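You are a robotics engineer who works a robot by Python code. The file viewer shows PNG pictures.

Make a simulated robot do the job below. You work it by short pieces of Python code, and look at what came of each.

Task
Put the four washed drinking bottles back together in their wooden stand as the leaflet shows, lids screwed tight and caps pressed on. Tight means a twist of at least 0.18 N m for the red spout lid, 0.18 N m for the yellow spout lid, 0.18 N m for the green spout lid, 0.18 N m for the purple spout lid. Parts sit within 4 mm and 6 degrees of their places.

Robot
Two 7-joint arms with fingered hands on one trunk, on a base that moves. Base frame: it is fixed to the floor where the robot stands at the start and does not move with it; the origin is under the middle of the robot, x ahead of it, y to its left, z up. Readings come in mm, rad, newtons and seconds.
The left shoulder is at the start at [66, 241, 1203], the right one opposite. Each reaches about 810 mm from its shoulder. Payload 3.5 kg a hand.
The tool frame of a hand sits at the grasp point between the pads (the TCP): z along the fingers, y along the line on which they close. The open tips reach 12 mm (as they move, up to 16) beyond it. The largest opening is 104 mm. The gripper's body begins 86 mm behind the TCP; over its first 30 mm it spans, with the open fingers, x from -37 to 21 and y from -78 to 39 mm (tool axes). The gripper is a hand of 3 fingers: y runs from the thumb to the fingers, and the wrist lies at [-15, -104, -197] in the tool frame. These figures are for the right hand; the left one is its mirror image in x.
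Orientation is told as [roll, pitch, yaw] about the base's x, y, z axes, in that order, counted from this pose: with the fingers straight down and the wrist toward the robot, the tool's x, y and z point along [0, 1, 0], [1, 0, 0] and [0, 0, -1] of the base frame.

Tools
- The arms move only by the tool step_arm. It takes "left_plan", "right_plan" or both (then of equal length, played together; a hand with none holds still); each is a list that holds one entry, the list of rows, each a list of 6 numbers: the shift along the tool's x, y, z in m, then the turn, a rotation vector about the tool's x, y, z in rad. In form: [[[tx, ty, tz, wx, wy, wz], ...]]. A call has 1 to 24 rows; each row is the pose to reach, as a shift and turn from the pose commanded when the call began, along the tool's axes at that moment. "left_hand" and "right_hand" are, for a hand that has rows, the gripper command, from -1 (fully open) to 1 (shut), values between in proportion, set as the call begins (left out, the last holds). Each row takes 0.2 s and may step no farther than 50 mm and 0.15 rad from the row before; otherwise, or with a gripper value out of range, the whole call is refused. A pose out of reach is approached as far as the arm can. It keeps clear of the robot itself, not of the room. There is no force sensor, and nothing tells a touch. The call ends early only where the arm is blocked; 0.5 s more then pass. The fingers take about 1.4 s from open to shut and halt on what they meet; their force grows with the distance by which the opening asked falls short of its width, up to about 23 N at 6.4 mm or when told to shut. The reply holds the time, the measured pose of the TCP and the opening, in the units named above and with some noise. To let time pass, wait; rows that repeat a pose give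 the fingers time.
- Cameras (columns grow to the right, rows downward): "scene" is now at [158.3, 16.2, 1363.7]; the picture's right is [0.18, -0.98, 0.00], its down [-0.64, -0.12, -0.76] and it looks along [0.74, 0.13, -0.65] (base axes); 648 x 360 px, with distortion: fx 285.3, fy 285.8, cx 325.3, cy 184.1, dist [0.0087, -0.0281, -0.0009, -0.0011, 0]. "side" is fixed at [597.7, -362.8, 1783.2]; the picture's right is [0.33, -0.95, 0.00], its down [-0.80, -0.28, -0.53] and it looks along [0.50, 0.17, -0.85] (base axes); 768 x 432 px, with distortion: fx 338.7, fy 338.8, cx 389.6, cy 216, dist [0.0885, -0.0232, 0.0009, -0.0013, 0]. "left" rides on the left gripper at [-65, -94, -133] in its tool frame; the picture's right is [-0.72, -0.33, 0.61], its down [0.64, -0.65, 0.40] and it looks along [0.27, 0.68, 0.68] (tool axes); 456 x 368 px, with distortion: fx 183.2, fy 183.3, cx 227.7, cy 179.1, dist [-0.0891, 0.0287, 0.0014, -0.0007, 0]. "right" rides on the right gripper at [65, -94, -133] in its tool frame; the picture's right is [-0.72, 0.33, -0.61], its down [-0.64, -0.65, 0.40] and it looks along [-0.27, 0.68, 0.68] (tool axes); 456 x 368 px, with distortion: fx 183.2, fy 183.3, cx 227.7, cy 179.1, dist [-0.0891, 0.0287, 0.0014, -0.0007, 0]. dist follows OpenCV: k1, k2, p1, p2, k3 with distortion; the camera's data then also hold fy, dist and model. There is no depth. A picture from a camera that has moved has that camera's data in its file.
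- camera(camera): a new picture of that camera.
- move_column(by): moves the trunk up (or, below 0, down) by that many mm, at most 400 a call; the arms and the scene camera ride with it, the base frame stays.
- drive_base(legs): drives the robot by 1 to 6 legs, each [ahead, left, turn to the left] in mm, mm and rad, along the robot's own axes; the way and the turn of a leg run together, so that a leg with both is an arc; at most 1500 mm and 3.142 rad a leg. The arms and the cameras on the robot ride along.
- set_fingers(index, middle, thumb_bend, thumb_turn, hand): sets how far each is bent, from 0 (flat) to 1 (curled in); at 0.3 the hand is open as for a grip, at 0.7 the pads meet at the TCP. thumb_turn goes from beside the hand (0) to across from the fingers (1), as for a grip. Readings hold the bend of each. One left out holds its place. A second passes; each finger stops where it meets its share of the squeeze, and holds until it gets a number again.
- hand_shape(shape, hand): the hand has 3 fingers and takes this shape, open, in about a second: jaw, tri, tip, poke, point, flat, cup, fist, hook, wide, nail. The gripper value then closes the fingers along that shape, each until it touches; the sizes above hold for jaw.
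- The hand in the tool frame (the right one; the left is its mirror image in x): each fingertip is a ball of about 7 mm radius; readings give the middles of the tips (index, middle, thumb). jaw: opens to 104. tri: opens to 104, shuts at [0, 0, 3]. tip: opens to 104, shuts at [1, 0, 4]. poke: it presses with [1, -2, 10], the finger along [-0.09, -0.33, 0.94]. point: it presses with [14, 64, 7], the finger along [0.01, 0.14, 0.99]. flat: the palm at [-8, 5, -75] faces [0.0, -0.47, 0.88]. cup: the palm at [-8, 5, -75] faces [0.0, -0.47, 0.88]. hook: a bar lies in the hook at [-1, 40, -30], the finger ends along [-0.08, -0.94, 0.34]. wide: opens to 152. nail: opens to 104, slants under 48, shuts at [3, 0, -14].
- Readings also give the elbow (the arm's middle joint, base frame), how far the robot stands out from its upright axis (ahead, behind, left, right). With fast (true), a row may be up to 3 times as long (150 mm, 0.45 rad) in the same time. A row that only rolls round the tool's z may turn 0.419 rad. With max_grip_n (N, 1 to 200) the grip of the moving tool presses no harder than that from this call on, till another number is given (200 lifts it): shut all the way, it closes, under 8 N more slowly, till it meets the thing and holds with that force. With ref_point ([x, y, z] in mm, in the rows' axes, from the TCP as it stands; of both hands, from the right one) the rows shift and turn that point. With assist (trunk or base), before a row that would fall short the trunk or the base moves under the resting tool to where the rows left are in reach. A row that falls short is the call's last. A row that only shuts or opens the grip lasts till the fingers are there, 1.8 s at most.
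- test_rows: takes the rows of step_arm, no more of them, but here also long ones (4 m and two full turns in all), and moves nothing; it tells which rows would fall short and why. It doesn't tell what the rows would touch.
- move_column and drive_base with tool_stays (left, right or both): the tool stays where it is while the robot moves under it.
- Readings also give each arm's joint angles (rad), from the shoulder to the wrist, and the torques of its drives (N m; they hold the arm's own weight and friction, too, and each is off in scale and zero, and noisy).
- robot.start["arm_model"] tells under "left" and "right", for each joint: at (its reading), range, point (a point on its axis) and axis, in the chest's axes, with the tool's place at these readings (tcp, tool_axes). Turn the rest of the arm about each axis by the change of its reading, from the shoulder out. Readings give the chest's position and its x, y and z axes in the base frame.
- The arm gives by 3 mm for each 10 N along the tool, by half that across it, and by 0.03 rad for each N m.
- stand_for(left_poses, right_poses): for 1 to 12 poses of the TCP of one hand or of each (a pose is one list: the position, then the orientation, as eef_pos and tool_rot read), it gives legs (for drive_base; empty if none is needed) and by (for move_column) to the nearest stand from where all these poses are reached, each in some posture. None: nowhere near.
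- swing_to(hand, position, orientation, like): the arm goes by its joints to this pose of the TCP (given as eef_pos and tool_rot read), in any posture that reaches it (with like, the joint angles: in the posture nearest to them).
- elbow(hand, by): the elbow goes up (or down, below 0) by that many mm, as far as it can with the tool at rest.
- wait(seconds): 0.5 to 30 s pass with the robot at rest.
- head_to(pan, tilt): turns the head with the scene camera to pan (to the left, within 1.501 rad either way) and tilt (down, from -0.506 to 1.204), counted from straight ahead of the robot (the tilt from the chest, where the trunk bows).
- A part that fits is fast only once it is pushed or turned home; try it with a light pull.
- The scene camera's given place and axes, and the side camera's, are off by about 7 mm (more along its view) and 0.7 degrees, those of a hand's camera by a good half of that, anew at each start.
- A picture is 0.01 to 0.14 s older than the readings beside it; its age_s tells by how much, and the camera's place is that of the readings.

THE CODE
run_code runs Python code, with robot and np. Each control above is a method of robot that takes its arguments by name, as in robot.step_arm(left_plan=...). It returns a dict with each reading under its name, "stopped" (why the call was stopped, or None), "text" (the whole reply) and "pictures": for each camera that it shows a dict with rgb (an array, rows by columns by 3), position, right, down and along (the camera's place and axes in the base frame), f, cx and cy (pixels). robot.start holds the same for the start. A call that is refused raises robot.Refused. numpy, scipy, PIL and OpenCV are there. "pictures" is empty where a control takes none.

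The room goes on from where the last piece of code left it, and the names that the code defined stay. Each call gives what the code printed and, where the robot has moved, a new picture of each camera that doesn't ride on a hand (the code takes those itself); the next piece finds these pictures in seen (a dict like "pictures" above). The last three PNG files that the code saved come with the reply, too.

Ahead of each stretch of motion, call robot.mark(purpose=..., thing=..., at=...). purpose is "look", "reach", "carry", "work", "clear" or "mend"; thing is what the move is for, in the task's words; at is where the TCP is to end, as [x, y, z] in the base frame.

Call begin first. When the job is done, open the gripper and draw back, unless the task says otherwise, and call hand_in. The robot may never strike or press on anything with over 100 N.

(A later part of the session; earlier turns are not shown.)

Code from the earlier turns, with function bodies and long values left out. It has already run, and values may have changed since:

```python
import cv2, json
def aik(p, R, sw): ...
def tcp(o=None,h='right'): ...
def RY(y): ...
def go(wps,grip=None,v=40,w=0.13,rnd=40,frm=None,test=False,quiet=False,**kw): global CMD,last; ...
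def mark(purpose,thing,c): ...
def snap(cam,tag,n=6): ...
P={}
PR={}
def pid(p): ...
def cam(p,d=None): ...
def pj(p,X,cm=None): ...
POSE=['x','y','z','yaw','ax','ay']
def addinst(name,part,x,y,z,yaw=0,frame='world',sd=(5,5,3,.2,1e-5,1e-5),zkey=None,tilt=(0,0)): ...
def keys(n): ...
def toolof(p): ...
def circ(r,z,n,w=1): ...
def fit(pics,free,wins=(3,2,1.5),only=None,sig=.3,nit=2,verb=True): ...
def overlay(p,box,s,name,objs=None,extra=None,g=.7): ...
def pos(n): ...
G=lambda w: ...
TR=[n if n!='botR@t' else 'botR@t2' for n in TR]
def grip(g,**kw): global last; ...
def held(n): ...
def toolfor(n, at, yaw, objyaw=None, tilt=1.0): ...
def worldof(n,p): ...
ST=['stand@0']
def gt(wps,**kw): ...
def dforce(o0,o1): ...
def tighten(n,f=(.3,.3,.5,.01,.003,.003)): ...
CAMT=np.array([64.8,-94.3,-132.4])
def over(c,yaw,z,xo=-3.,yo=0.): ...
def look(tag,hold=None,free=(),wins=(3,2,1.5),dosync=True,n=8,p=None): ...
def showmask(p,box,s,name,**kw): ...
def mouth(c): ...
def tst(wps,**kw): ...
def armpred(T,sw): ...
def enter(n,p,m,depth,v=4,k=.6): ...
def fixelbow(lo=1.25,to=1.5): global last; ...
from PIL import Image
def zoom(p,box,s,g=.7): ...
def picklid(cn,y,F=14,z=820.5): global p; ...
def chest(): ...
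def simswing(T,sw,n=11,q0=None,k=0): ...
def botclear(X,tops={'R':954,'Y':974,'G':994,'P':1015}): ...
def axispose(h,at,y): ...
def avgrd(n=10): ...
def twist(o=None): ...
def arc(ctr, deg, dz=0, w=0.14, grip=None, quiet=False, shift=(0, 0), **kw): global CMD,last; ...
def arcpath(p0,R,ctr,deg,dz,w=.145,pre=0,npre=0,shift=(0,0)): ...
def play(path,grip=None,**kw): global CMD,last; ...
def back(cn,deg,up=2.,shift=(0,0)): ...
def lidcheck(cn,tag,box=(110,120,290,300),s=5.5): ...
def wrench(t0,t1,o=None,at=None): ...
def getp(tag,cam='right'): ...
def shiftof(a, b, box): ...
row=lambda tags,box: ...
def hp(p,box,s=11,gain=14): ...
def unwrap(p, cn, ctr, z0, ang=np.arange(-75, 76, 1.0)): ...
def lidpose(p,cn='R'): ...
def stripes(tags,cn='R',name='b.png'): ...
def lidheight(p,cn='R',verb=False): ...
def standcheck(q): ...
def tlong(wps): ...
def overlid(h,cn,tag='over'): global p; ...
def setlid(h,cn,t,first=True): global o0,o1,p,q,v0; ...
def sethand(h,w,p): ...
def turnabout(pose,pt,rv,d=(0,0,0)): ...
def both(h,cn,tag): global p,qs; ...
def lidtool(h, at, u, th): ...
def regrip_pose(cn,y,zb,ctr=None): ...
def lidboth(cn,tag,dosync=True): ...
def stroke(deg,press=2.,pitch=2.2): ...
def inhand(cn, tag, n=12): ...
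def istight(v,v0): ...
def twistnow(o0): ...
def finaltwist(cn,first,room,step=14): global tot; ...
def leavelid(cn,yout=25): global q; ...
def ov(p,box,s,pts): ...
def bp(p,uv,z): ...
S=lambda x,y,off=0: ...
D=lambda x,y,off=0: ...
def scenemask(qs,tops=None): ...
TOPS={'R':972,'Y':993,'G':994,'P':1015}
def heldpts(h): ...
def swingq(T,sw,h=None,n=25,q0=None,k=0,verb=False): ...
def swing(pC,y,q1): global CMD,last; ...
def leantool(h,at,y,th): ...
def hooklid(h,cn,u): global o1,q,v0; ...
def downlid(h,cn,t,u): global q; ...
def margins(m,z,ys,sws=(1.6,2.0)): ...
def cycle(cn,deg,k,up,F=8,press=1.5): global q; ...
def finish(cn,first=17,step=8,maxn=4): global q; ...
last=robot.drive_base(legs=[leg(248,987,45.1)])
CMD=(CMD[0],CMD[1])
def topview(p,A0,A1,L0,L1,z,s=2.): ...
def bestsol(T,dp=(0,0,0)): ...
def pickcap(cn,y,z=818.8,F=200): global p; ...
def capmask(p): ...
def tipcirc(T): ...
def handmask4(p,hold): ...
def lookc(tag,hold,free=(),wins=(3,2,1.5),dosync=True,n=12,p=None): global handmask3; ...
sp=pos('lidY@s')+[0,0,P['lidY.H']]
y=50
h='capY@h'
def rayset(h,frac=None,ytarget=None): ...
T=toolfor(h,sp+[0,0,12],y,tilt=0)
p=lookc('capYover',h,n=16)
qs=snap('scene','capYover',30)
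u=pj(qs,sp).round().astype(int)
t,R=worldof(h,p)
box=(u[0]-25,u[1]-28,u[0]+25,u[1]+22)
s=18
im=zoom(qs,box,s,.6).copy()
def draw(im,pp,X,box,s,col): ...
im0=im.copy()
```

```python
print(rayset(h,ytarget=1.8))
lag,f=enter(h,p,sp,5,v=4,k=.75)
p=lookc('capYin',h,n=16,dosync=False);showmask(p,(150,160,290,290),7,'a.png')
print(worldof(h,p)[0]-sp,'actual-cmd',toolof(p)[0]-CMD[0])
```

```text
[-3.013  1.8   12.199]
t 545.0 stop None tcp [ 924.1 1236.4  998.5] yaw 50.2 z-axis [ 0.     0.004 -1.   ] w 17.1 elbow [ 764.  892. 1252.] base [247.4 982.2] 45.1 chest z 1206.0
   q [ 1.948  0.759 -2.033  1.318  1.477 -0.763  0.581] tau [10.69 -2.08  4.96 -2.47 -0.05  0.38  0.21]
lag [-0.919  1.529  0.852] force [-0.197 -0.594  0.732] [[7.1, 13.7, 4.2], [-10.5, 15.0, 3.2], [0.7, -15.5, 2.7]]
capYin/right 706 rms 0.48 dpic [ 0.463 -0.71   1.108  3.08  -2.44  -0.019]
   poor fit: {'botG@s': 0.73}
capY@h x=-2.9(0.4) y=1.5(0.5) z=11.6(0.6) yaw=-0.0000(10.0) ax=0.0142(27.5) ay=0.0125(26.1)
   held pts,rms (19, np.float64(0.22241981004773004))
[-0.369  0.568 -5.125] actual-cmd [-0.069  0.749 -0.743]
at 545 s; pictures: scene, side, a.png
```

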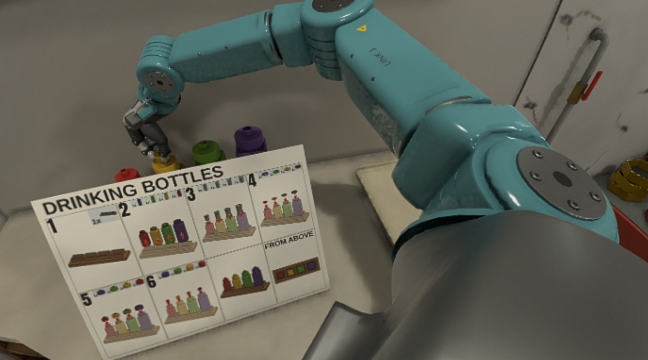

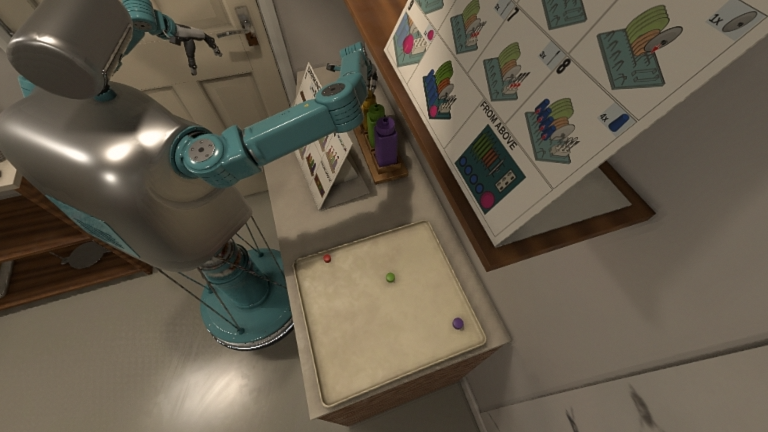

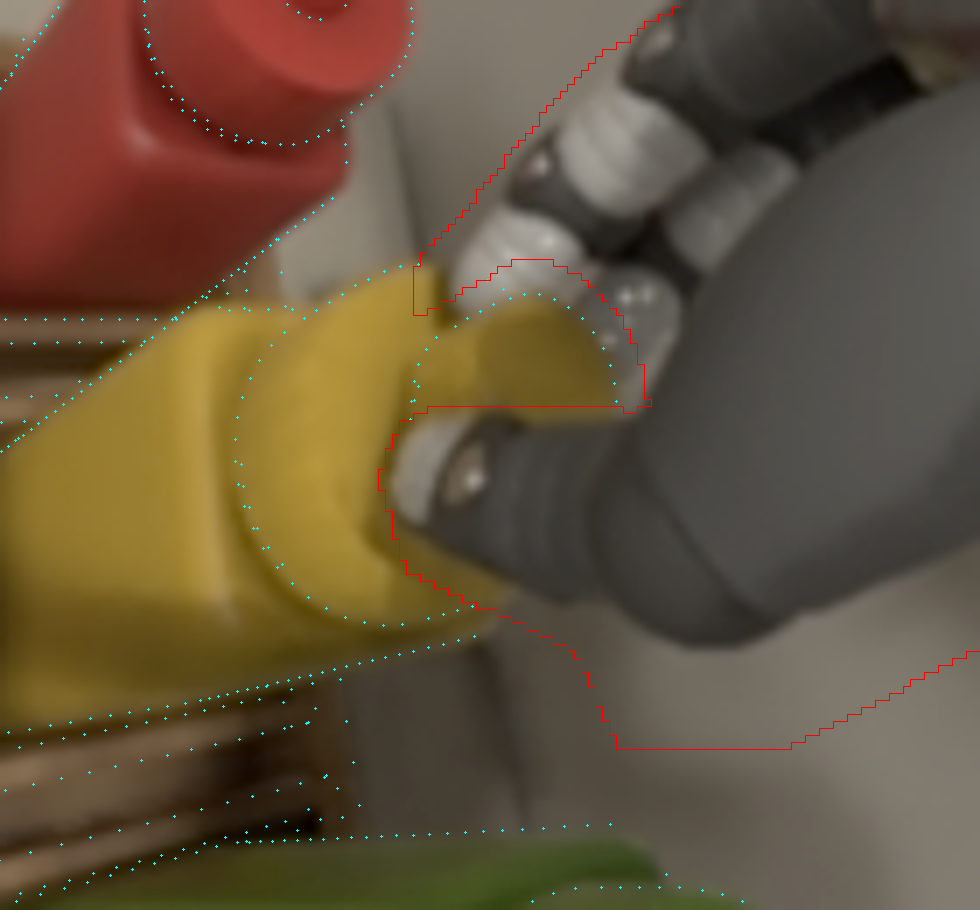

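```python
mark('work','yellow cap',CMD[0]+[0,0,-12])
o_in=last;base0=CMD[0].copy();lag0=tcp()[0]-CMD[0]
go([(base0+[0,-.3,-9],CMD[1])],v=3,grip=1.0,max_grip_n=200)
print('lag',tcp()[0]-CMD[0]-lag0,'force',dforce(o_in,last),last['right_fingertips'])
p=lookc('capYp1',h,n=16,dosync=False);showmask(p,(150,160,290,290),7,'a.png')
print(worldof(h,p)[0]-sp,'actual-cmd',toolof(p)[0]-CMD[0])
```

```text
t 546.5 stop None tcp [ 924.7 1234.   992. ] yaw 50.0 z-axis [ 0.003  0.001 -1.   ] w 15.6 elbow [ 764.  891. 1248.] base [247.4 982.2] 45.1 chest z 1206.0
   q [ 1.936  0.759 -2.035  1.319  1.464 -0.754  0.588] tau [ 8.27 -1.99  3.69 -1.68  0.34 -0.15  0.07]
lag [ 0.644 -2.116  2.5  ] force [1.854 1.416 3.057] [[6.3, 13.5, 2.8], [-10.5, 15.0, 3.2], [0.7, -15.5, 2.7]]
capYp1/right 714 rms 0.49 dpic [ 1.229 -0.098  0.748  1.306 -2.57  -0.873]
   poor fit: {'botG@s': 0.67}
capY@h x=-3.3(0.4) y=1.5(0.5) z=11.2(0.6) yaw=-0.0000(10.0) ax=0.0171(27.7) ay=0.0091(25.9)
   held pts,rms (19, np.float64(0.38716728701062975))
[-0.239 -0.067 -9.925] actual-cmd [-0.303  0.633  3.055]
at 546 s; pictures: scene, side, a.png
```

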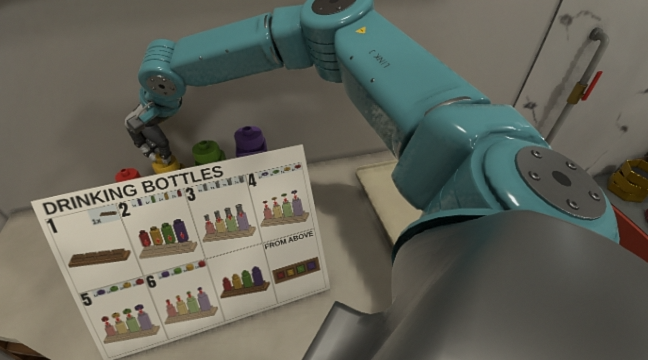

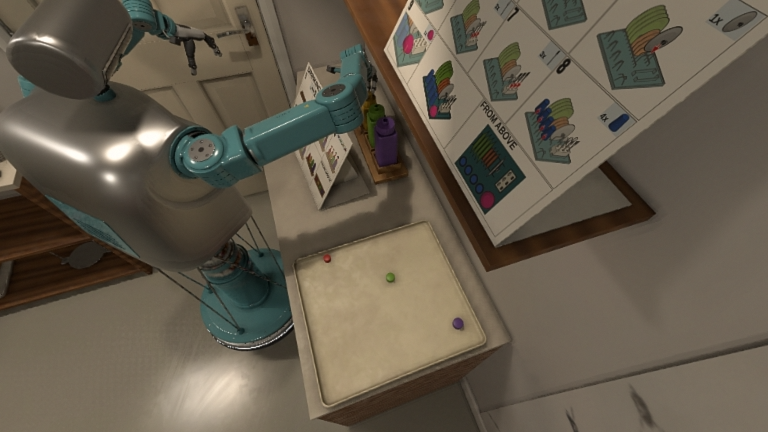

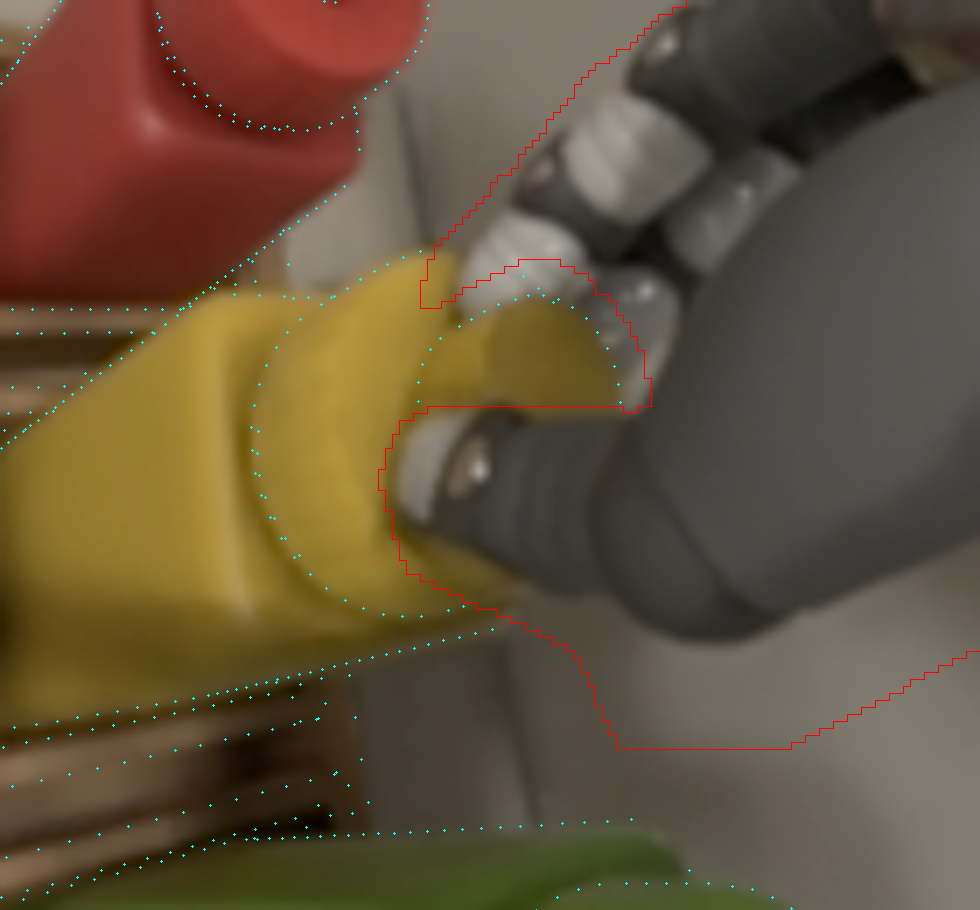

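```python
go([(base0+[0,-.3,-18],CMD[1])],v=3)
print('lag',tcp()[0]-CMD[0]-lag0,'force',dforce(o_in,last),last['right_fingertips'])
p=lookc('capYp2',h,n=16,dosync=False);showmask(p,(150,160,290,290),7,'a.png')
print(worldof(h,p)[0]-sp,'actual-cmd',toolof(p)[0]-CMD[0])
```

```text
t 547.5 stop None tcp [ 925.  1235.9  990.9] yaw 50.0 z-axis [ 0.006  0.008 -1.   ] w 15.6 elbow [ 766.  893. 1246.] base [247.5 982.2] 45.1 chest z 1207.5
   q [ 1.927  0.757 -2.03   1.312  1.461 -0.747  0.59 ] tau [ 3.59 -1.92  0.7   0.11  0.57 -0.51  0.11]
lag [ 0.91  -0.161 10.4  ] force [ 1.567 -0.853 12.039] [[6.3, 13.5, 2.8], [-10.5, 15.0, 3.2], [0.7, -15.5, 2.7]]
capYp2/right 704 rms 0.48 dpic [ 0.974  0.415  0.484  2.947 -2.671  0.834]
   poor fit: {'botG@s': 0.65}
capY@h x=-3.4(0.4) y=1.4(0.5) z=11.2(0.6) yaw=-0.0000(10.0) ax=0.0126(27.5) ay=0.0029(25.9)
   held pts,rms (20, np.float64(0.3811039298556006))
[  0.04    0.594 -11.237] actual-cmd [-0.062  1.357 10.754]
at 548 s; pictures: scene, side, a.png
```

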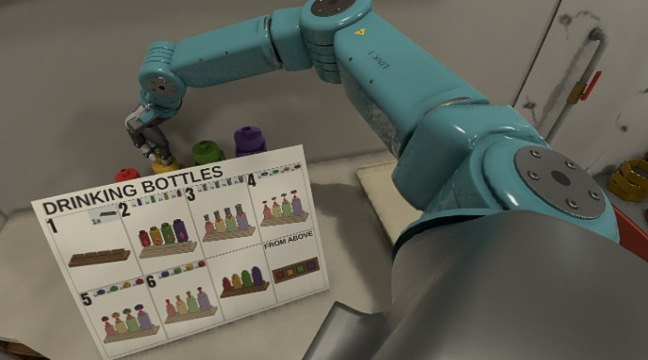

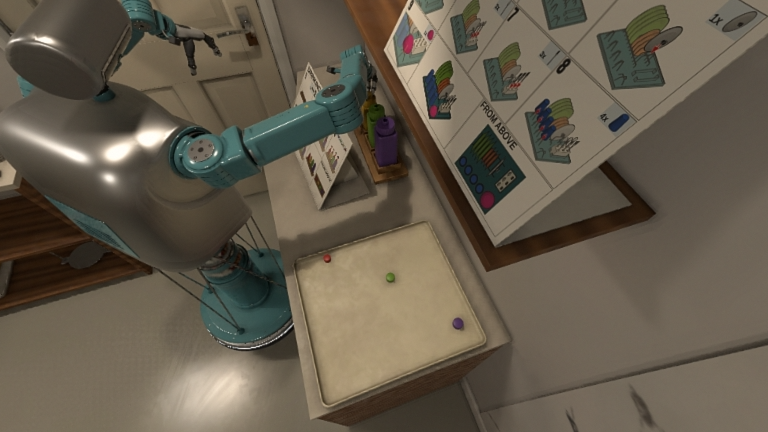

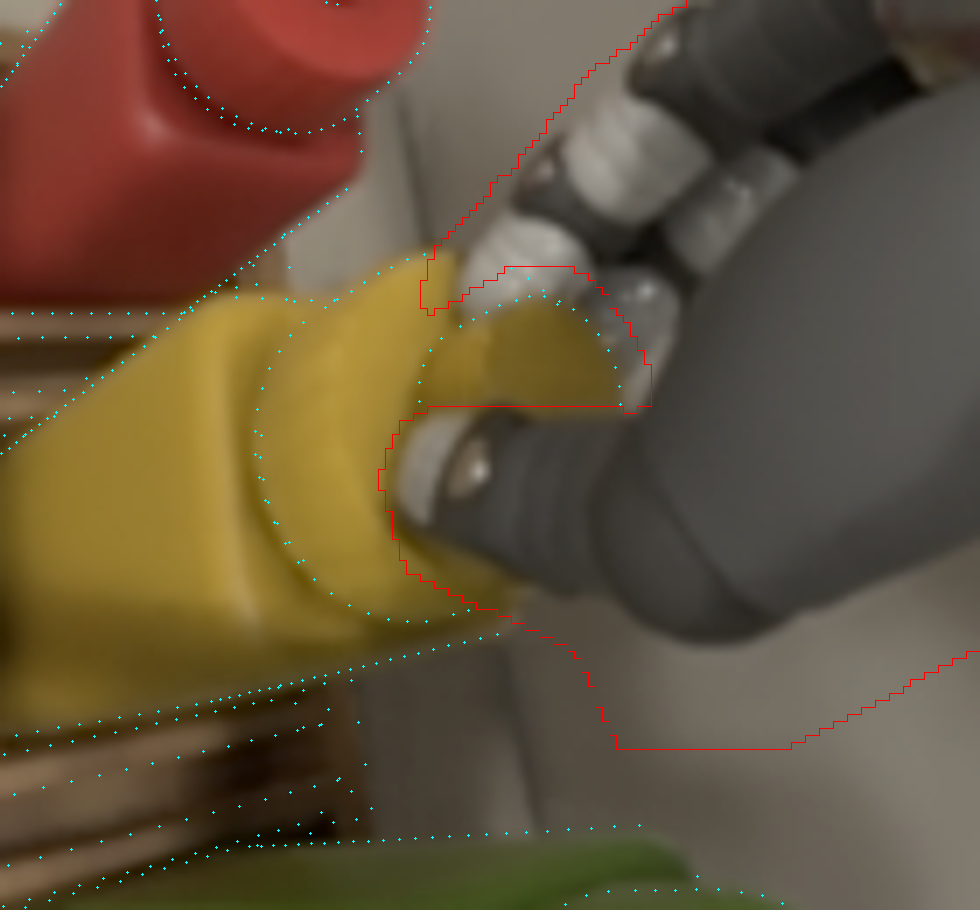

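```python
go([(base0+[0,-.6,-25],CMD[1])],v=3)
print('lag',tcp()[0]-CMD[0]-lag0,'force',dforce(o_in,last),last['right_fingertips'])
p=lookc('capYp3',h,n=16,dosync=False);showmask(p,(150,160,290,290),7,'a.png')
print(worldof(h,p)[0]-sp,'actual-cmd',toolof(p)[0]-CMD[0])
```

```text
t 548.5 stop None tcp [ 924.6 1236.   990.5] yaw 50.1 z-axis [ 0.005  0.013 -1.   ] w 16.8 elbow [ 765.  891. 1243.] base [247.5 982.2] 45.1 chest z 1207.9
   q [ 1.922  0.759 -2.026  1.311  1.459 -0.744  0.588] tau [-0.59 -3.66 -1.61  1.22  0.94 -0.84  0.05]
lag [ 0.472  0.229 17.   ] force [ 2.035 -3.09  19.896] [[6.3, 13.5, 2.8], [-10.5, 15.7, 3.7], [-0.3, -14.6, 2.1]]
capYp3/right 711 rms 0.50 dpic [ 0.557  0.333  0.924  2.311 -2.888  1.063]
   poor fit: {'botG@s': 0.72}
capY@h x=-3.6(0.4) y=1.6(0.5) z=10.5(0.6) yaw=-0.0000(10.0) ax=0.0117(27.6) ay=0.0087(26.0)
   held pts,rms (20, np.float64(0.5024218664287824))
[ -0.214   0.474 -10.892] actual-cmd [-0.585  1.501 17.41 ]
at 549 s; pictures: scene, side, a.png
```

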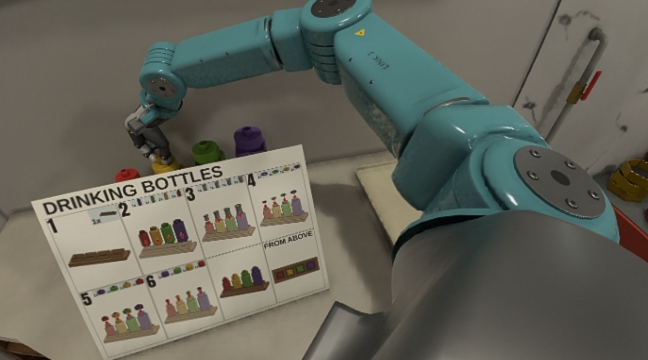

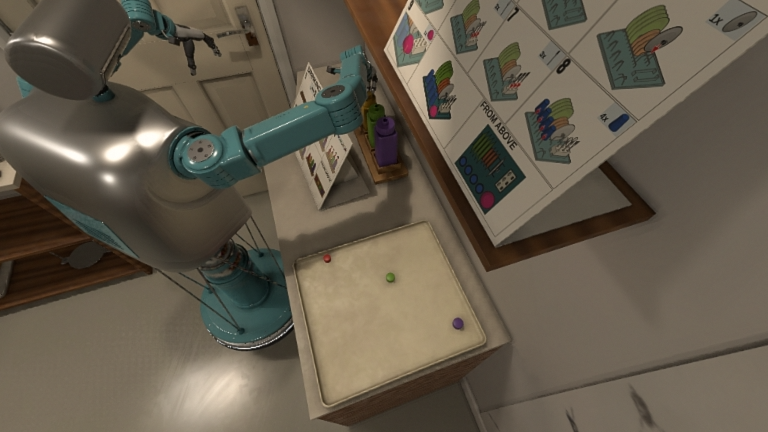

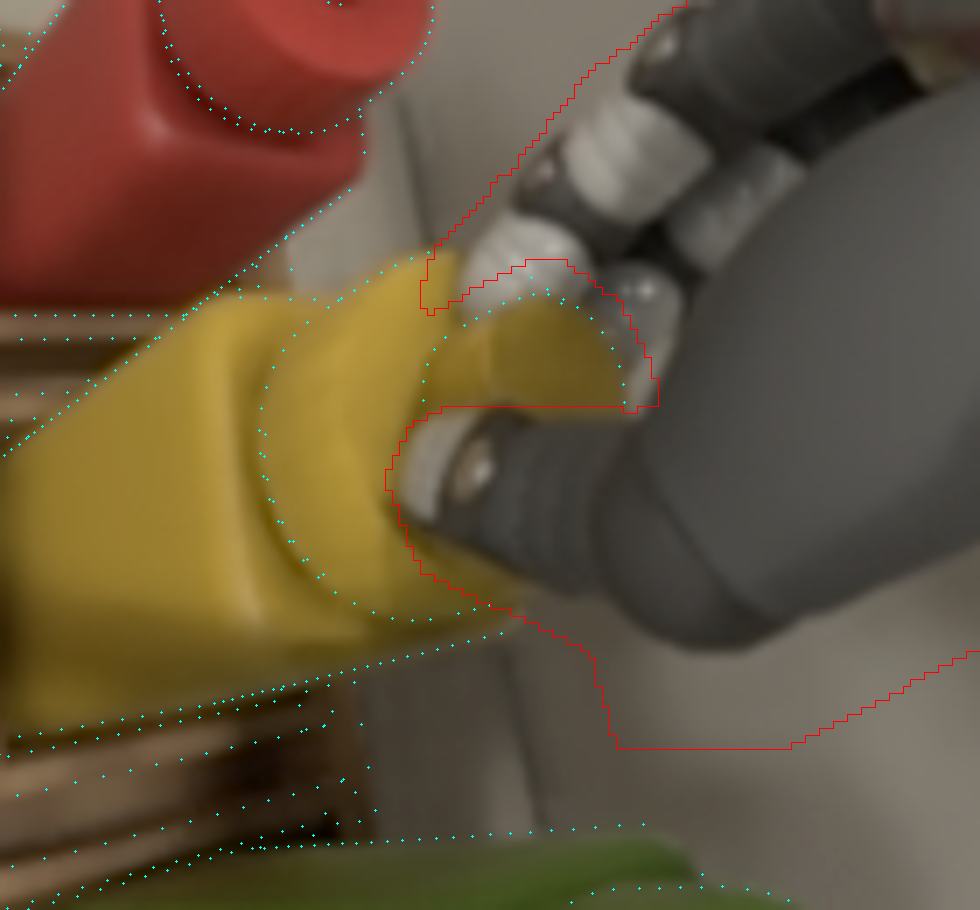

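```python
def lidrise(p,cn,hold):
    # fit the lid and bottle of this colour as one freely shifted body in this picture; nothing is kept
    ns=['lid%s@s'%cn,'bot%s@s'%cn];ks=[k for n in ns for k in keys(n)[:6]];sv={k:P[k] for k in ks};spv={k:PR[k] for k in ks};x0=[pos(n) for n in ns]
    p['objs']=[n for n in TR+ST if n not in ns]+[hold];p['mask']=handmask4(p,hold)
    allo=TR+ST+[hold];p['objs']=allo
    best=[]
    for dz in np.arange(-1,9,1.):
        P.update(sv)
        for n in ns:P[n+'.z']=sv[n+'.z']+dz
        for n in ns:
            for k,s in zip(POSE[:3],(.7,.7,3)):PR[n+'.'+k]=(P[n+'.'+k],s)
        st=fit([p],lambda k:k.startswith((ns[0]+'.x',ns[0]+'.y',ns[0]+'.z')),wins=(2,1.5),verb=False)
        best.append((dz,(pos(ns[0])-x0[0]).round(1),st.get((pid(p),ns[0]))))
    P.update(sv);PR.update(spv)
    for b in best:print('  ',b)
pz=toolof(p)[0].copy();pprev=p
go([(np.r_[base0[:2],pz[2]+6.5],CMD[1])],v=6)
print('lag',tcp()[0]-CMD[0]-lag0,'force',dforce(o_in,last),last['right_fingertips'])
p=snap('right','capYpull',16)
box=(150,160,290,290)
Image.fromarray(np.hstack([zoom(pprev,box,6),zoom(p,box,6)])).save('a.png')
print('TCP rose',tcp()[0]-tcp(pprev['rd'])[0])
print('lid in picture',shiftof(pprev,p,(180,215,205,250)),'green',shiftof(pprev,p,(190,275,265,345)))
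```

```text
t 550.2 stop None tcp [ 922.8 1235.7  995.8] yaw 50.1 z-axis [-0.001 -0.001 -1.   ] w 16.0 elbow [ 762.  893. 1254.] base [247.4 982.2] 45.1 chest z 1208.5
   q [ 1.941  0.757 -2.037  1.319  1.471 -0.759  0.586] tau [11.59 -1.2   5.04 -2.03 -0.06  0.26  0.21]
lag [-1.337 -0.729 -1.61 ] force [ 0.844  1.627 -1.907] [[7.1, 13.3, 3.9], [-11.1, 16.8, 3.9], [-0.1, -15.8, 2.7]]
TCP rose [-1.809 -0.358  5.3  ]
lid in picture [-1.11  -1.667] green [-3.895 -1.353]
at 550 s; pictures: scene, side, a.png
```

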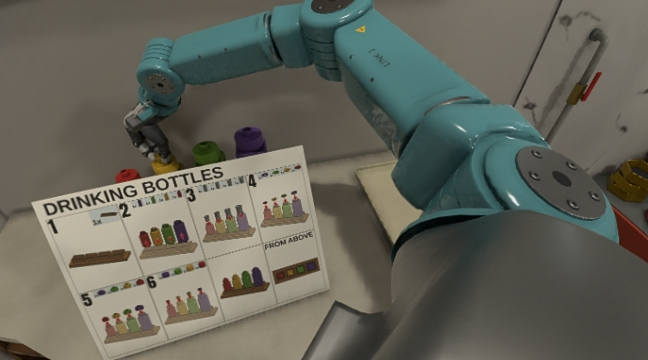

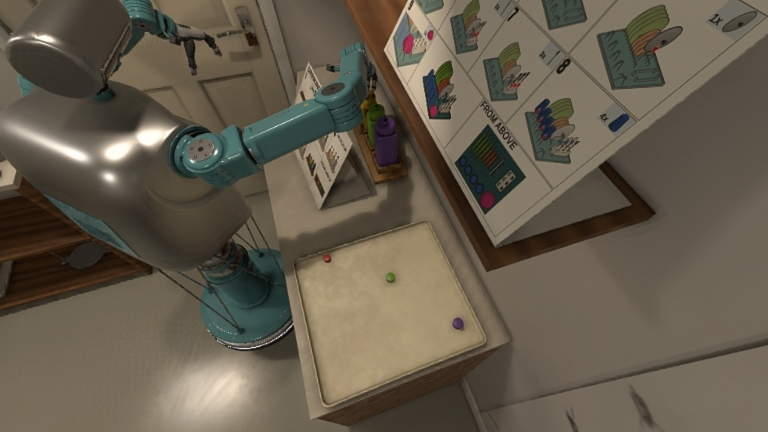

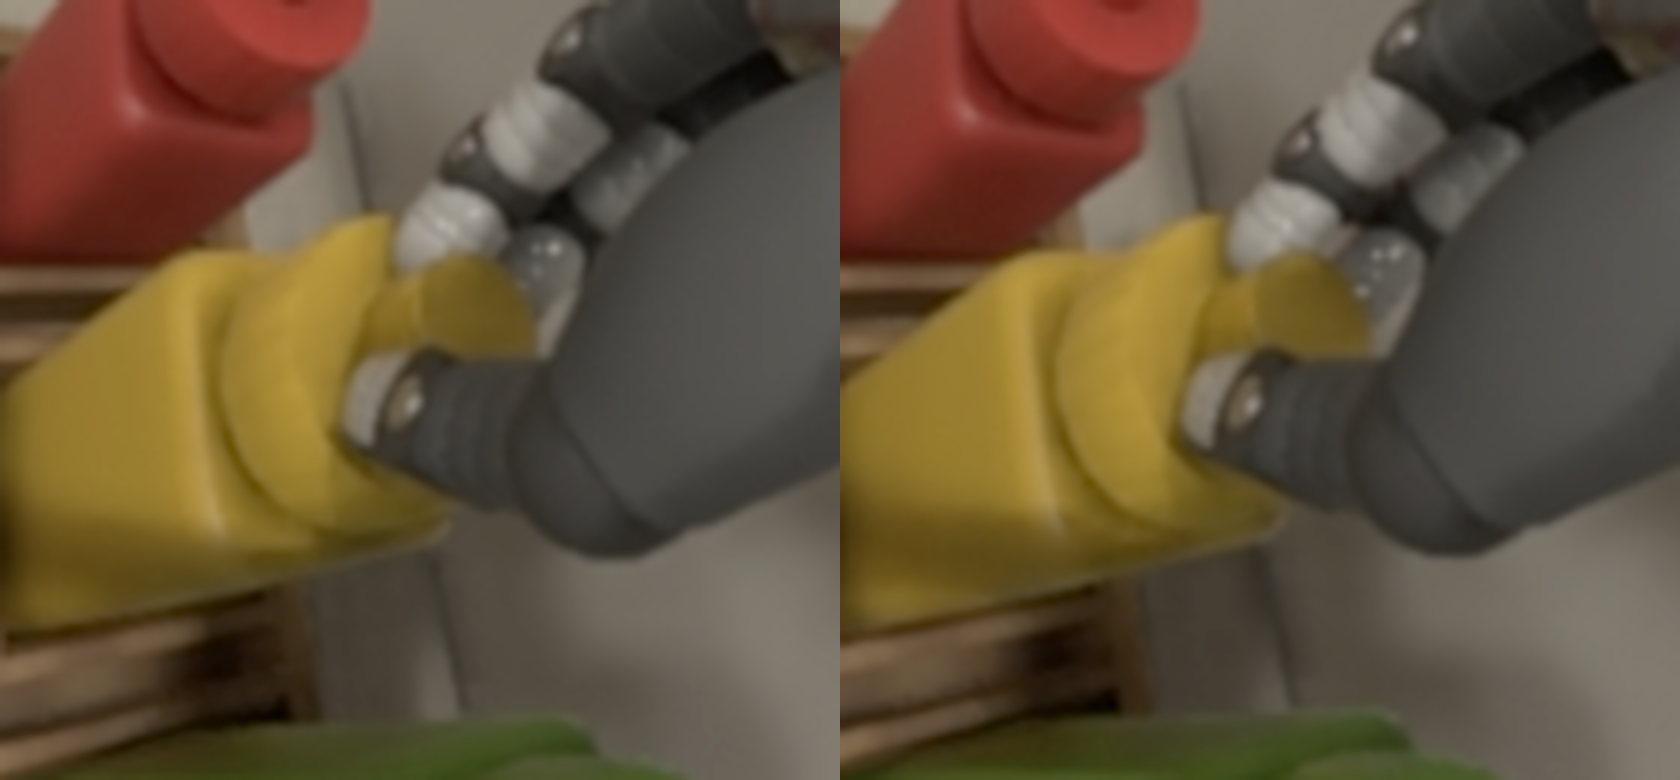

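```python
def lidrise(p,cn,hold,scene=False):
    ns=['lid%s@s'%cn,'bot%s@s'%cn];ks=[k for n in ns for k in keys(n)[:6]];sv={k:P[k] for k in ks};spv={k:PR[k] for k in ks};x0=[pos(n) for n in ns]
    if not scene:p['mask']=handmask4(p,hold)
    objs=[n for n in (TR+ST if not scene else [a for a in ST if a[:3] in('lid','cap')])]
    p['objs']=[n for n in objs if n not in ns]
    for n in ns:P[n+'.z']=sv[n+'.z']
    m0=p['mask'].copy()
    X=np.r_[circ(42,0,30)[0]+pos(ns[0])+[0,0,30],circ(42,0,30)[0]+pos(ns[1])];k=np.zeros(m0.shape,'u1')
    if not scene:cv2.fillPoly(k,[cv2.convexHull(pj(p,X).round().astype('i4'))],1)
    p['mask']=m0|k.astype(bool)
    fit([p],lambda k:k.startswith(pid(p)+'.'),wins=(3,2,1.5));p['mask']=m0;p['objs']=objs+([hold] if hold and not scene else [])
    for dz in (0,4):
        P.update(sv)
        for n in ns:P[n+'.z']=sv[n+'.z']+dz
        for k,s in zip(POSE[:3],(1.5,1.5,4)):PR[ns[0]+'.'+k]=(P[ns[0]+'.'+k],s)
        st=fit([p],lambda k:k in[ns[0]+'.'+a for a in'xyz'],wins=(3,2,1.5),verb=False)
        print('   start',dz,'lid moved',(pos(ns[0])-x0[0]).round(1),st.get((pid(p),ns[0])))
    P.update(sv);PR.update(spv)
lidrise(p,'Y',h);lidrise(pprev,'Y',h)
qs2=snap('scene','capYpull',24);qs2['mask']=scenemask(qs2);qs2['mask'][:u[1]+1,:u[0]+14]=True
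lidrise(qs2,'Y',None,True)
box=(105,125,275,190)
Image.fromarray(np.vstack([zoom(qs,box,7),zoom(qs2,box,7)])).save('a.png')
```

```text
Traceback (most recent call last):
  File "code198", line 19, in <module>
    lidrise(p,'Y',h);lidrise(pprev,'Y',h)
    ~~~~~~~^^^^^^^^^
  File "code198", line 6, in lidrise
    for n in ns:P[n+'.z']=sv[n+'.z']
                          ~~^^^^^^^^
KeyError: 'botY@s.z'
at 550 s; pictures: none, as the robot has not moved
```

```python
print(keys('botY@s'),keys('lidY@s'))
def lidrise(p,cn,hold,scene=False):
    ns=['lid%s@s'%cn,'bot%s@s'%cn];n=ns[0];ks=keys(n)[:6];sv={k:P[k] for k in ks};spv={k:PR[k] for k in ks};x0=pos(n)
    if not scene:p['mask']=handmask4(p,hold)
    objs=[a for a in (TR+ST if not scene else [a for a in ST if a[:3] in('lid','cap')])]
    p['objs']=[a for a in objs if a not in ns];m0=p['mask'].copy()
    X=np.r_[circ(42,0,30)[0]+pos(n)+[0,0,30],circ(42,0,30)[0]+pos(ns[1])];k=np.zeros(m0.shape,'u1')
    if not scene:cv2.fillPoly(k,[cv2.convexHull(pj(p,X).round().astype('i4'))],1)
    p['mask']=m0|k.astype(bool)
    fit([p],lambda k:k.startswith(pid(p)+'.'),wins=(3,2,1.5));p['mask']=m0;p['objs']=[a for a in objs if a!=ns[1]]+([hold] if hold and not scene else [])
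    for dz in (0,4):
        P.update(sv);P[ks[2]]=sv[ks[2]]+dz
        for k,s in zip(ks[:3],(1.5,1.5,4)):PR[k]=(P[k],s)
        st=fit([p],lambda k:k in ks[:3],wins=(3,2,1.5),verb=False,only=[n] if False else None)
        print('   start',dz,'lid moved',(pos(n)-x0).round(1),st.get((pid(p),n)))
    P.update(sv);PR.update(spv)
lidrise(p,'Y',h);lidrise(pprev,'Y',h)
qs2=snap('scene','capYpull',24);qs2['mask']=scenemask(qs2);qs2['mask'][:u[1]+1,:u[0]+14]=True
lidrise(qs2,'Y',None,True)
box=(105,125,275,190)
Image.fromarray(np.vstack([zoom(qs,box,7),zoom(qs2,box,7)])).save('a.png')
```

```text
['botY@s.x', 'botY@s.y', 'floor.z', 'botY@s.yaw', 'botY@s.ax', 'botY@s.ay', 'botY.a', 'botY.rc', 'botY.hb', 'botY.H', 'botY.ro', 'botY.ri'] ['lidY@s.x', 'lidY@s.y', 'lidY@s.z', 'lidY@s.yaw', 'lidY@s.ax', 'lidY@s.ay', 'lidY.ro', 'lidY.hb', 'lidY.H', 'lidY.rs', 'lidY.rsi']
capYpull/right 495 rms 0.44 dpic [ 0.801 -0.583  0.695  2.925 -2.412 -0.985]
   start 0 lid moved [0.1 0.4 2.6] (32, np.float64(0.3970985461128584))
   start 4 lid moved [-0.3  0.2  3.5] (33, np.float64(0.407596279021719))
capYp3/right 483 rms 0.47 dpic [ 0.367  0.062  0.857  1.685 -2.332  0.412]
   start 0 lid moved [-0.2  0.2 -0.1] (35, np.float64(0.4005298044158484))
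   start 4 lid moved [-2.3 -0.6  4.7] (44, np.float64(0.5208860727666054))
capYpull/scene 202 rms 0.40 dpic [-0.285  0.111 -0.153 -0.652 -1.602 -2.415]
   start 0 lid moved [0.2 0.6 1. ] (38, np.float64(0.41482350022944764))
   start 4 lid moved [0.1 0.5 2. ] (42, np.float64(0.5332453347406648))
at 550 s; pictures: a.png
```

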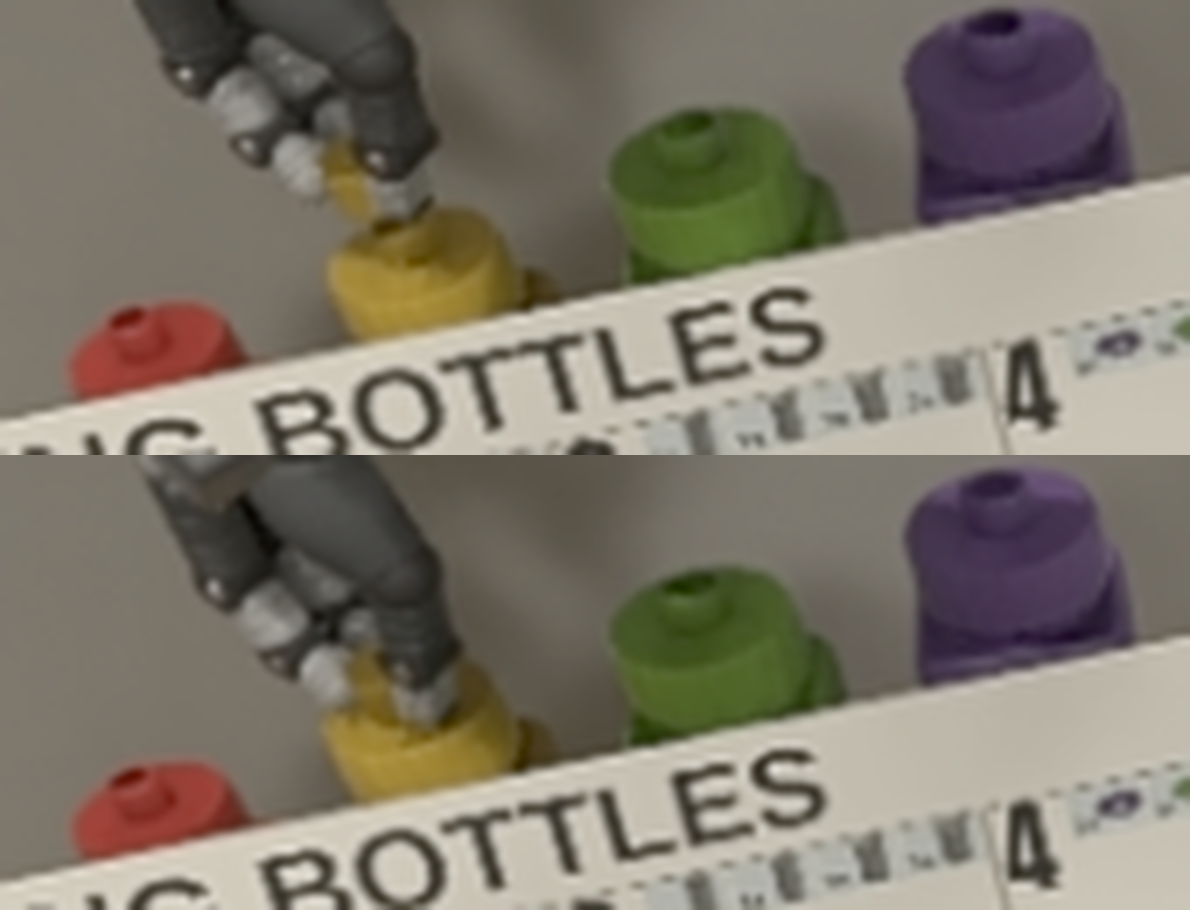

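```python
Rk,pk=chest()
c=pos('capG@t');print(c)
for yy in (-30,-15,0,10,20,30,40):
    b=bestsol((over(c,yy,819),RY(yy)));print(yy,None if b is None else (round(b[0],2),round(b[1],1),b[2],np.round(b[3],2)))
for yy in (0,10,20,30):
    W=[(np.r_[CMD[0][:2],1030],50),((926,1150,1060),48),((922,1000,1064),42),((895,880,1025),36),((820,690,915),yy+5),(over(c,yy,894),yy),(over(c,yy,839),yy),(over(c,yy,819),yy)]
    print(yy,tst(W))
```

```text
[792.259 619.901 804.378]
-30 (np.float64(0.5), np.float64(0.2), 0, array([-0.15,  0.11,  1.32,  2.02,  0.24, -1.39,  0.13]))
-15 (np.float64(0.55), np.float64(0.4), 0, array([-0.31,  0.16,  1.31,  1.97,  0.52, -1.3 , -0.03]))
0 (np.float64(0.62), np.float64(0.6), 0, array([-0.47,  0.23,  1.28,  1.89,  0.8 , -1.21, -0.23]))
10 (np.float64(0.66), np.float64(0.6), 0, array([-0.47,  0.26,  1.31,  1.83,  0.94, -1.25, -0.45]))
20 (np.float64(0.68), np.float64(0.6), 0, array([-0.47,  0.3 ,  1.33,  1.75,  1.06, -1.3 , -0.66]))
30 (np.float64(0.64), np.float64(0.6), 0, array([-0.46,  0.35,  1.35,  1.67,  1.16, -1.37, -0.85]))
40 (np.float64(0.64), np.float64(3.0), 3, array([ 0.46,  1.91, -1.92,  1.58,  1.17,  0.71,  0.48]))
0 (20, 'every row is in reach')
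10 (20, 'every row is in reach')
20 (20, 'every row is in reach')
30 (20, 'every row is in reach')
at 550 s; pictures: scene, side
```

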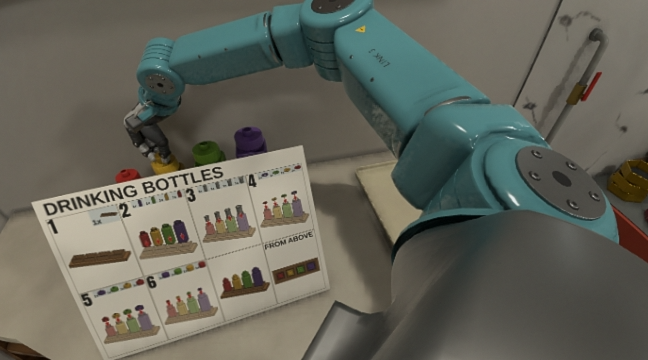

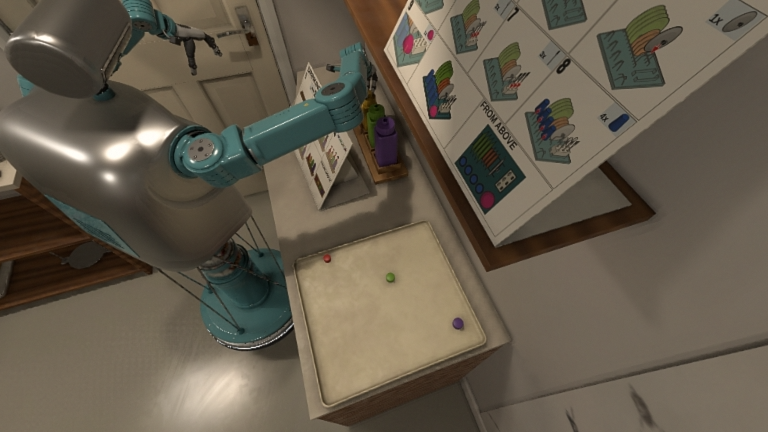

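```python
def branch(T,dp=(0,0,0)):
    o=[]
    for sw in np.arange(.2,3.1,.15):
        for s in aik(Rk.T@(T[0]-pk-np.array(dp)),Rk.T@T[1],sw):
            if s[0][0]>0 and s[0][2]<0 and s[0][4]>0:o.append('%.2f:%.2f'%(sw,s[1]))
    return ' '.join(o)
for yy in (0,15,30,45,60):print('G',yy,branch((over(c,yy,819),RY(yy))))
for yy in (-70,-50,-30,-10,10):print('P',yy,branch((over(pos('capP@t'),yy,819),RY(yy))))
print([ (j['range']) for j in robot.start['arm_model']['right']['joints']] if 'joints' in robot.start['arm_model']['right'] else robot.start['arm_model']['right'].keys())
```

```text
G 0 0.20:-0.41 0.35:-0.39 0.50:-0.37 0.65:-0.34 0.80:-0.30 0.95:-0.25 1.10:-0.20 1.25:-0.14 1.40:-0.08 1.55:-0.01 1.70:0.06 1.85:0.13 2.00:0.21 2.15:0.28 2.30:-0.18 2.45:0.17 2.60:0.41 2.75:0.54 2.90:0.59 3.05:0.61
G 15 0.20:-0.35 0.35:-0.33 0.50:-0.32 0.65:-0.29 0.80:-0.26 0.95:-0.21 1.10:-0.17 1.25:-0.12 1.40:-0.06 1.55:0.00 1.70:0.07 1.85:0.14 2.00:0.21 2.15:0.28 2.30:0.32 2.45:0.35 2.60:0.40 2.75:0.49 2.90:0.59 3.05:0.62
G 30 0.20:-0.27 0.35:-0.26 0.50:-0.24 0.65:-0.22 0.80:-0.19 0.95:-0.15 1.10:-0.11 1.25:-0.07 1.40:-0.01 1.55:0.04 1.70:0.10 1.85:0.17 2.00:0.23 2.15:0.18 2.30:0.31 2.45:0.33 2.60:0.38 2.75:0.45 2.90:0.56 3.05:0.65
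G 45 0.20:-0.18 0.35:-0.17 0.50:-0.16 0.65:-0.14 0.80:-0.11 0.95:-0.08 1.10:-0.04 1.25:0.01 1.40:0.06 1.55:0.11 1.70:0.16 1.85:0.22 2.00:0.29 2.15:0.08 2.30:-0.21 2.45:0.32 2.60:0.36 2.75:0.43 2.90:0.54 3.05:0.68
G 60 0.20:-0.09 0.35:-0.08 0.50:-0.06 0.65:-0.04 0.80:-0.02 0.95:0.01 1.10:0.05 1.25:0.09 1.40:0.14 1.55:0.19 1.70:0.24 1.85:0.30 2.00:0.29 2.15:0.09 2.30:-0.13 2.45:0.31 2.60:0.35 2.75:0.43 2.90:0.55 3.05:0.73
P -70 0.50:-0.11 0.65:-0.04 0.80:0.03 0.95:0.10 1.10:0.16 1.25:0.08 1.40:-0.00 1.55:-0.09 1.70:-0.18 1.85:-0.27 2.00:-0.36 2.15:-0.47 2.75:0.63 2.90:-0.13 3.05:-0.43
P -50 0.20:-0.15 0.35:-0.07 0.50:0.01 0.65:0.09 0.80:0.17 0.95:0.25 1.10:0.33 1.25:0.25 1.40:0.18 1.55:0.11 1.70:0.05 1.85:-0.02 2.00:-0.08 2.15:-0.14 2.30:-0.19 2.45:-0.24 2.60:-0.25 2.75:-0.17 2.90:0.37
P -30 0.20:-0.08 0.35:-0.00 0.50:0.07 0.65:0.15 0.80:0.22 0.95:0.30 1.10:0.37 1.25:0.31 1.40:0.23 1.55:0.15 1.70:0.07 1.85:-0.01 2.00:-0.09 2.15:-0.17 2.30:-0.26 2.45:-0.35 2.60:-0.45 2.75:-0.57
P -10 
P 10 
dict_keys(['at', 'range', 'point', 'axis', 'slides', 'tcp', 'tool_axes'])
at 550 s; pictures: none, as the robot has not moved
```

```python
o0=last
go([(np.r_[base0[:2]+[.6,0],pz[2]-3.5],CMD[1])],v=4)
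print('lag',tcp()[0]-CMD[0]-lag0,'force',dforce(o_in,last))
mark('clear','yellow cap',[895,880,1025])
grip(G(40))
go([(np.r_[tcp()[0][:2],1022],50)],v=20)
addinst('capY@s','capY',sp[0],sp[1],sp[2]-12,sd=(1,1,2,1e-5,.03,.03));ST.append('capY@s')
p=look('capYout',free=['capY@s','lidY@s'],n=16);overlay(p,(130,160,270,290),7,'a.png')
print(pos('capY@s')-pos('lidY@s'),pos('lidY@s')+[0,0,P['lidY.H']]-sp)
```

```text
t 551.5 stop None tcp [ 924.7 1234.9  991.1] yaw 50.2 z-axis [ 0.004  0.002 -1.   ] w 15.9 elbow [ 764.  894. 1247.] base [247.4 982.2] 45.1 chest z 1209.9
   q [ 1.925  0.756 -2.035  1.311  1.464 -0.745  0.585] tau [ 8.36 -1.06  3.23 -1.65  0.05 -0.08  0.05]
lag [ 0.005 -1.494  3.69 ] force [0.114 1.008 3.73 ]
   grip t 553.4 w 39.7 [[6.3, 26.9, 4.0], [-11.2, 26.8, 4.6], [0.8, -27.6, 3.0]] None
t 554.7 stop None tcp [ 924.6 1235.3 1022.8] yaw 50.1 z-axis [-0.001 -0.002 -1.   ] w 39.6 elbow [ 763.  890. 1261.] base [247.4 982.2] 45.1 chest z 1209.7
   q [ 1.97   0.761 -1.998  1.311  1.501 -0.822  0.55 ] tau [11.04 -1.55  5.14 -1.9  -0.05  0.38  0.11]
capYout/right 780 rms 0.50 dpic [ 0.403 -0.159  0.543  0.921 -1.739  0.984]
   poor fit: {'botY@s': 0.65, 'botG@s': 0.69}
capY@s x=928.1(0.7) y=1234.2(0.4) z=979.5(1.1) ax=0.0035(25.1) ay=-0.0018(29.0)
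lidY@s x=927.2(0.4) y=1233.2(0.2) z=957.9(0.7) yaw=-0.0000(10.0) ax=0.0001(3.9) ay=0.0001(4.0)
   sync: actual-cmd [-0.86  0.78 -0.05] [-1.7  0.4  2.6]  reading-actual [ 0.2  -0.64  0.85]
[ 0.848  1.003 21.635] [-1.237 -1.143  1.321]
at 555 s; pictures: scene, side, a.png
```

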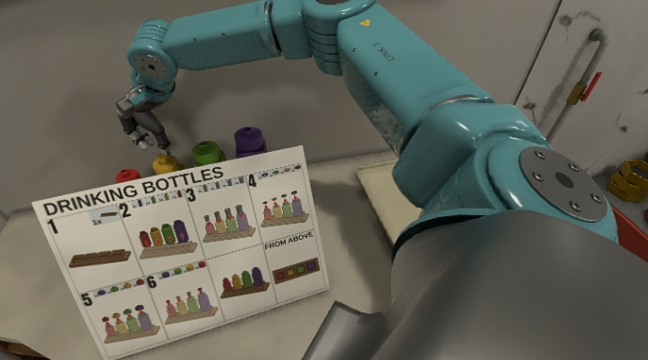

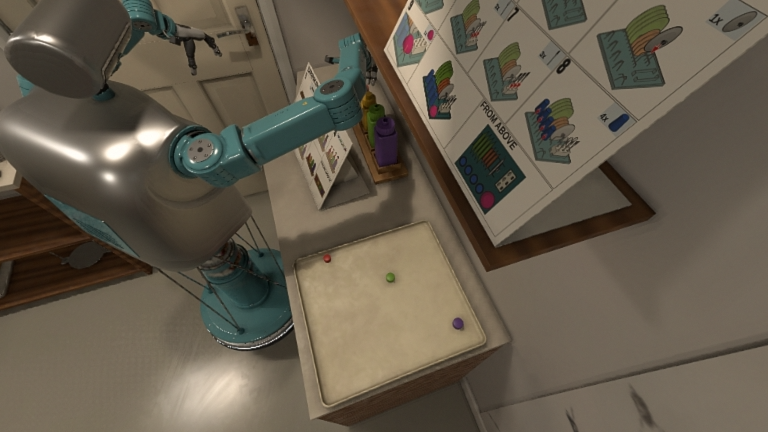

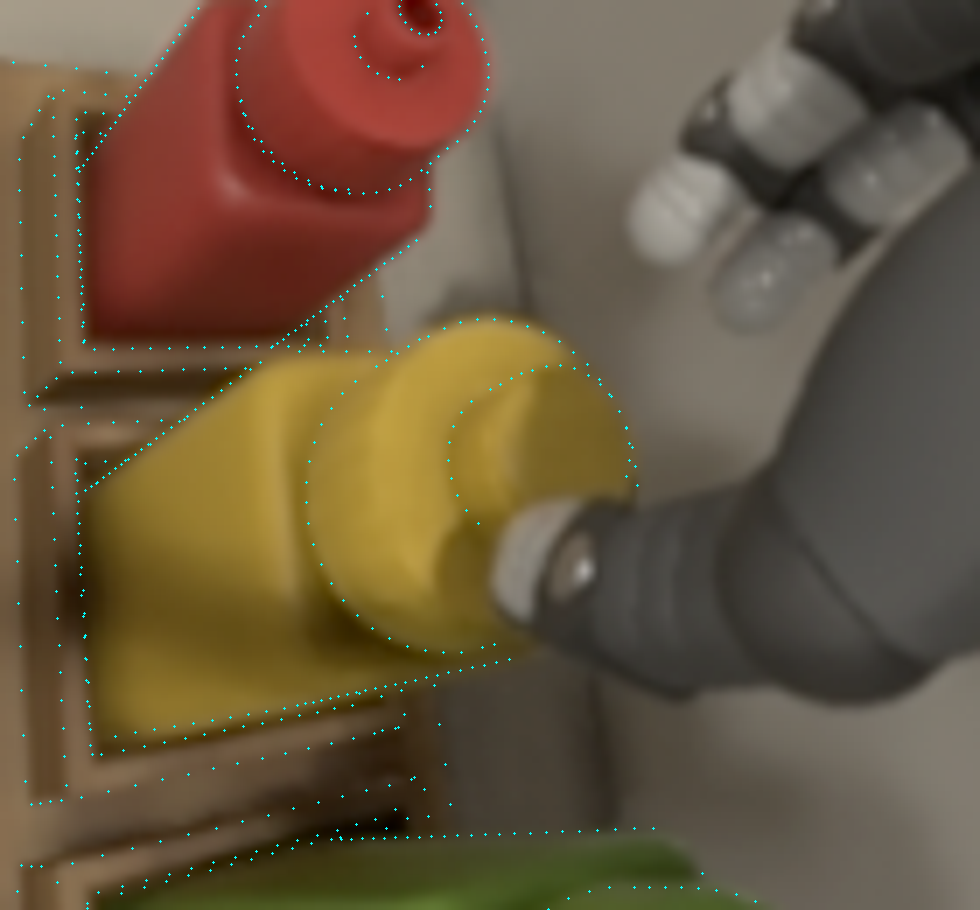

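```python
def unbias(ns,dz):
    o=cam(p)[0]
    for n in ns:
        x=pos(n);d=(x-o);d/=-d[2];x=x+d*dz
        for k,v in zip(keys(n)[:3],x):P[k]=v
        tighten(n)
unbias(['lidY@s','capY@s'],1.3);print(pos('lidY@s'),pos('capY@s'))
TOPS['Y']=996
c=pos('capG@t');mark('reach','green cap',over(c,50,819))
gt([((925,1190,1052),50),((922,1040,1062),50),((915,960,1058),50),((895,880,1025),50)],rnd=35,v=44)
for yy in (40,50,60):print(yy,tst([((820,690,915),yy),(over(c,yy,894),yy),(over(c,yy,839),yy),(over(c,yy,819),yy)]))
```

```text
[ 927.973 1233.41   956.583] [ 928.921 1234.444  978.218]
t 557.3 stop None tcp [ 894.2  878.8 1026.1] yaw 50.2 z-axis [ 0.  0. -1.] w 39.6 elbow [ 633.  610. 1153.] base [247.4 982.2] 45.1 chest z 1207.6
   q [ 2.314  1.918 -1.943  1.916  1.494 -1.196 -0.07 ] tau [ 2.26 -7.71  5.13 -0.14  0.23  0.3   0.15]
   swivel 1.18 D 381 clear {'up': 291, 'fore': 188, 'hand': 100, 'cam': 117, 'wall': 158, 'shelf': 115}
40 (11, 'every row is in reach')
50 (11, 'every row is in reach')
60 (11, 'every row is in reach')
at 557 s; pictures: scene, side
```

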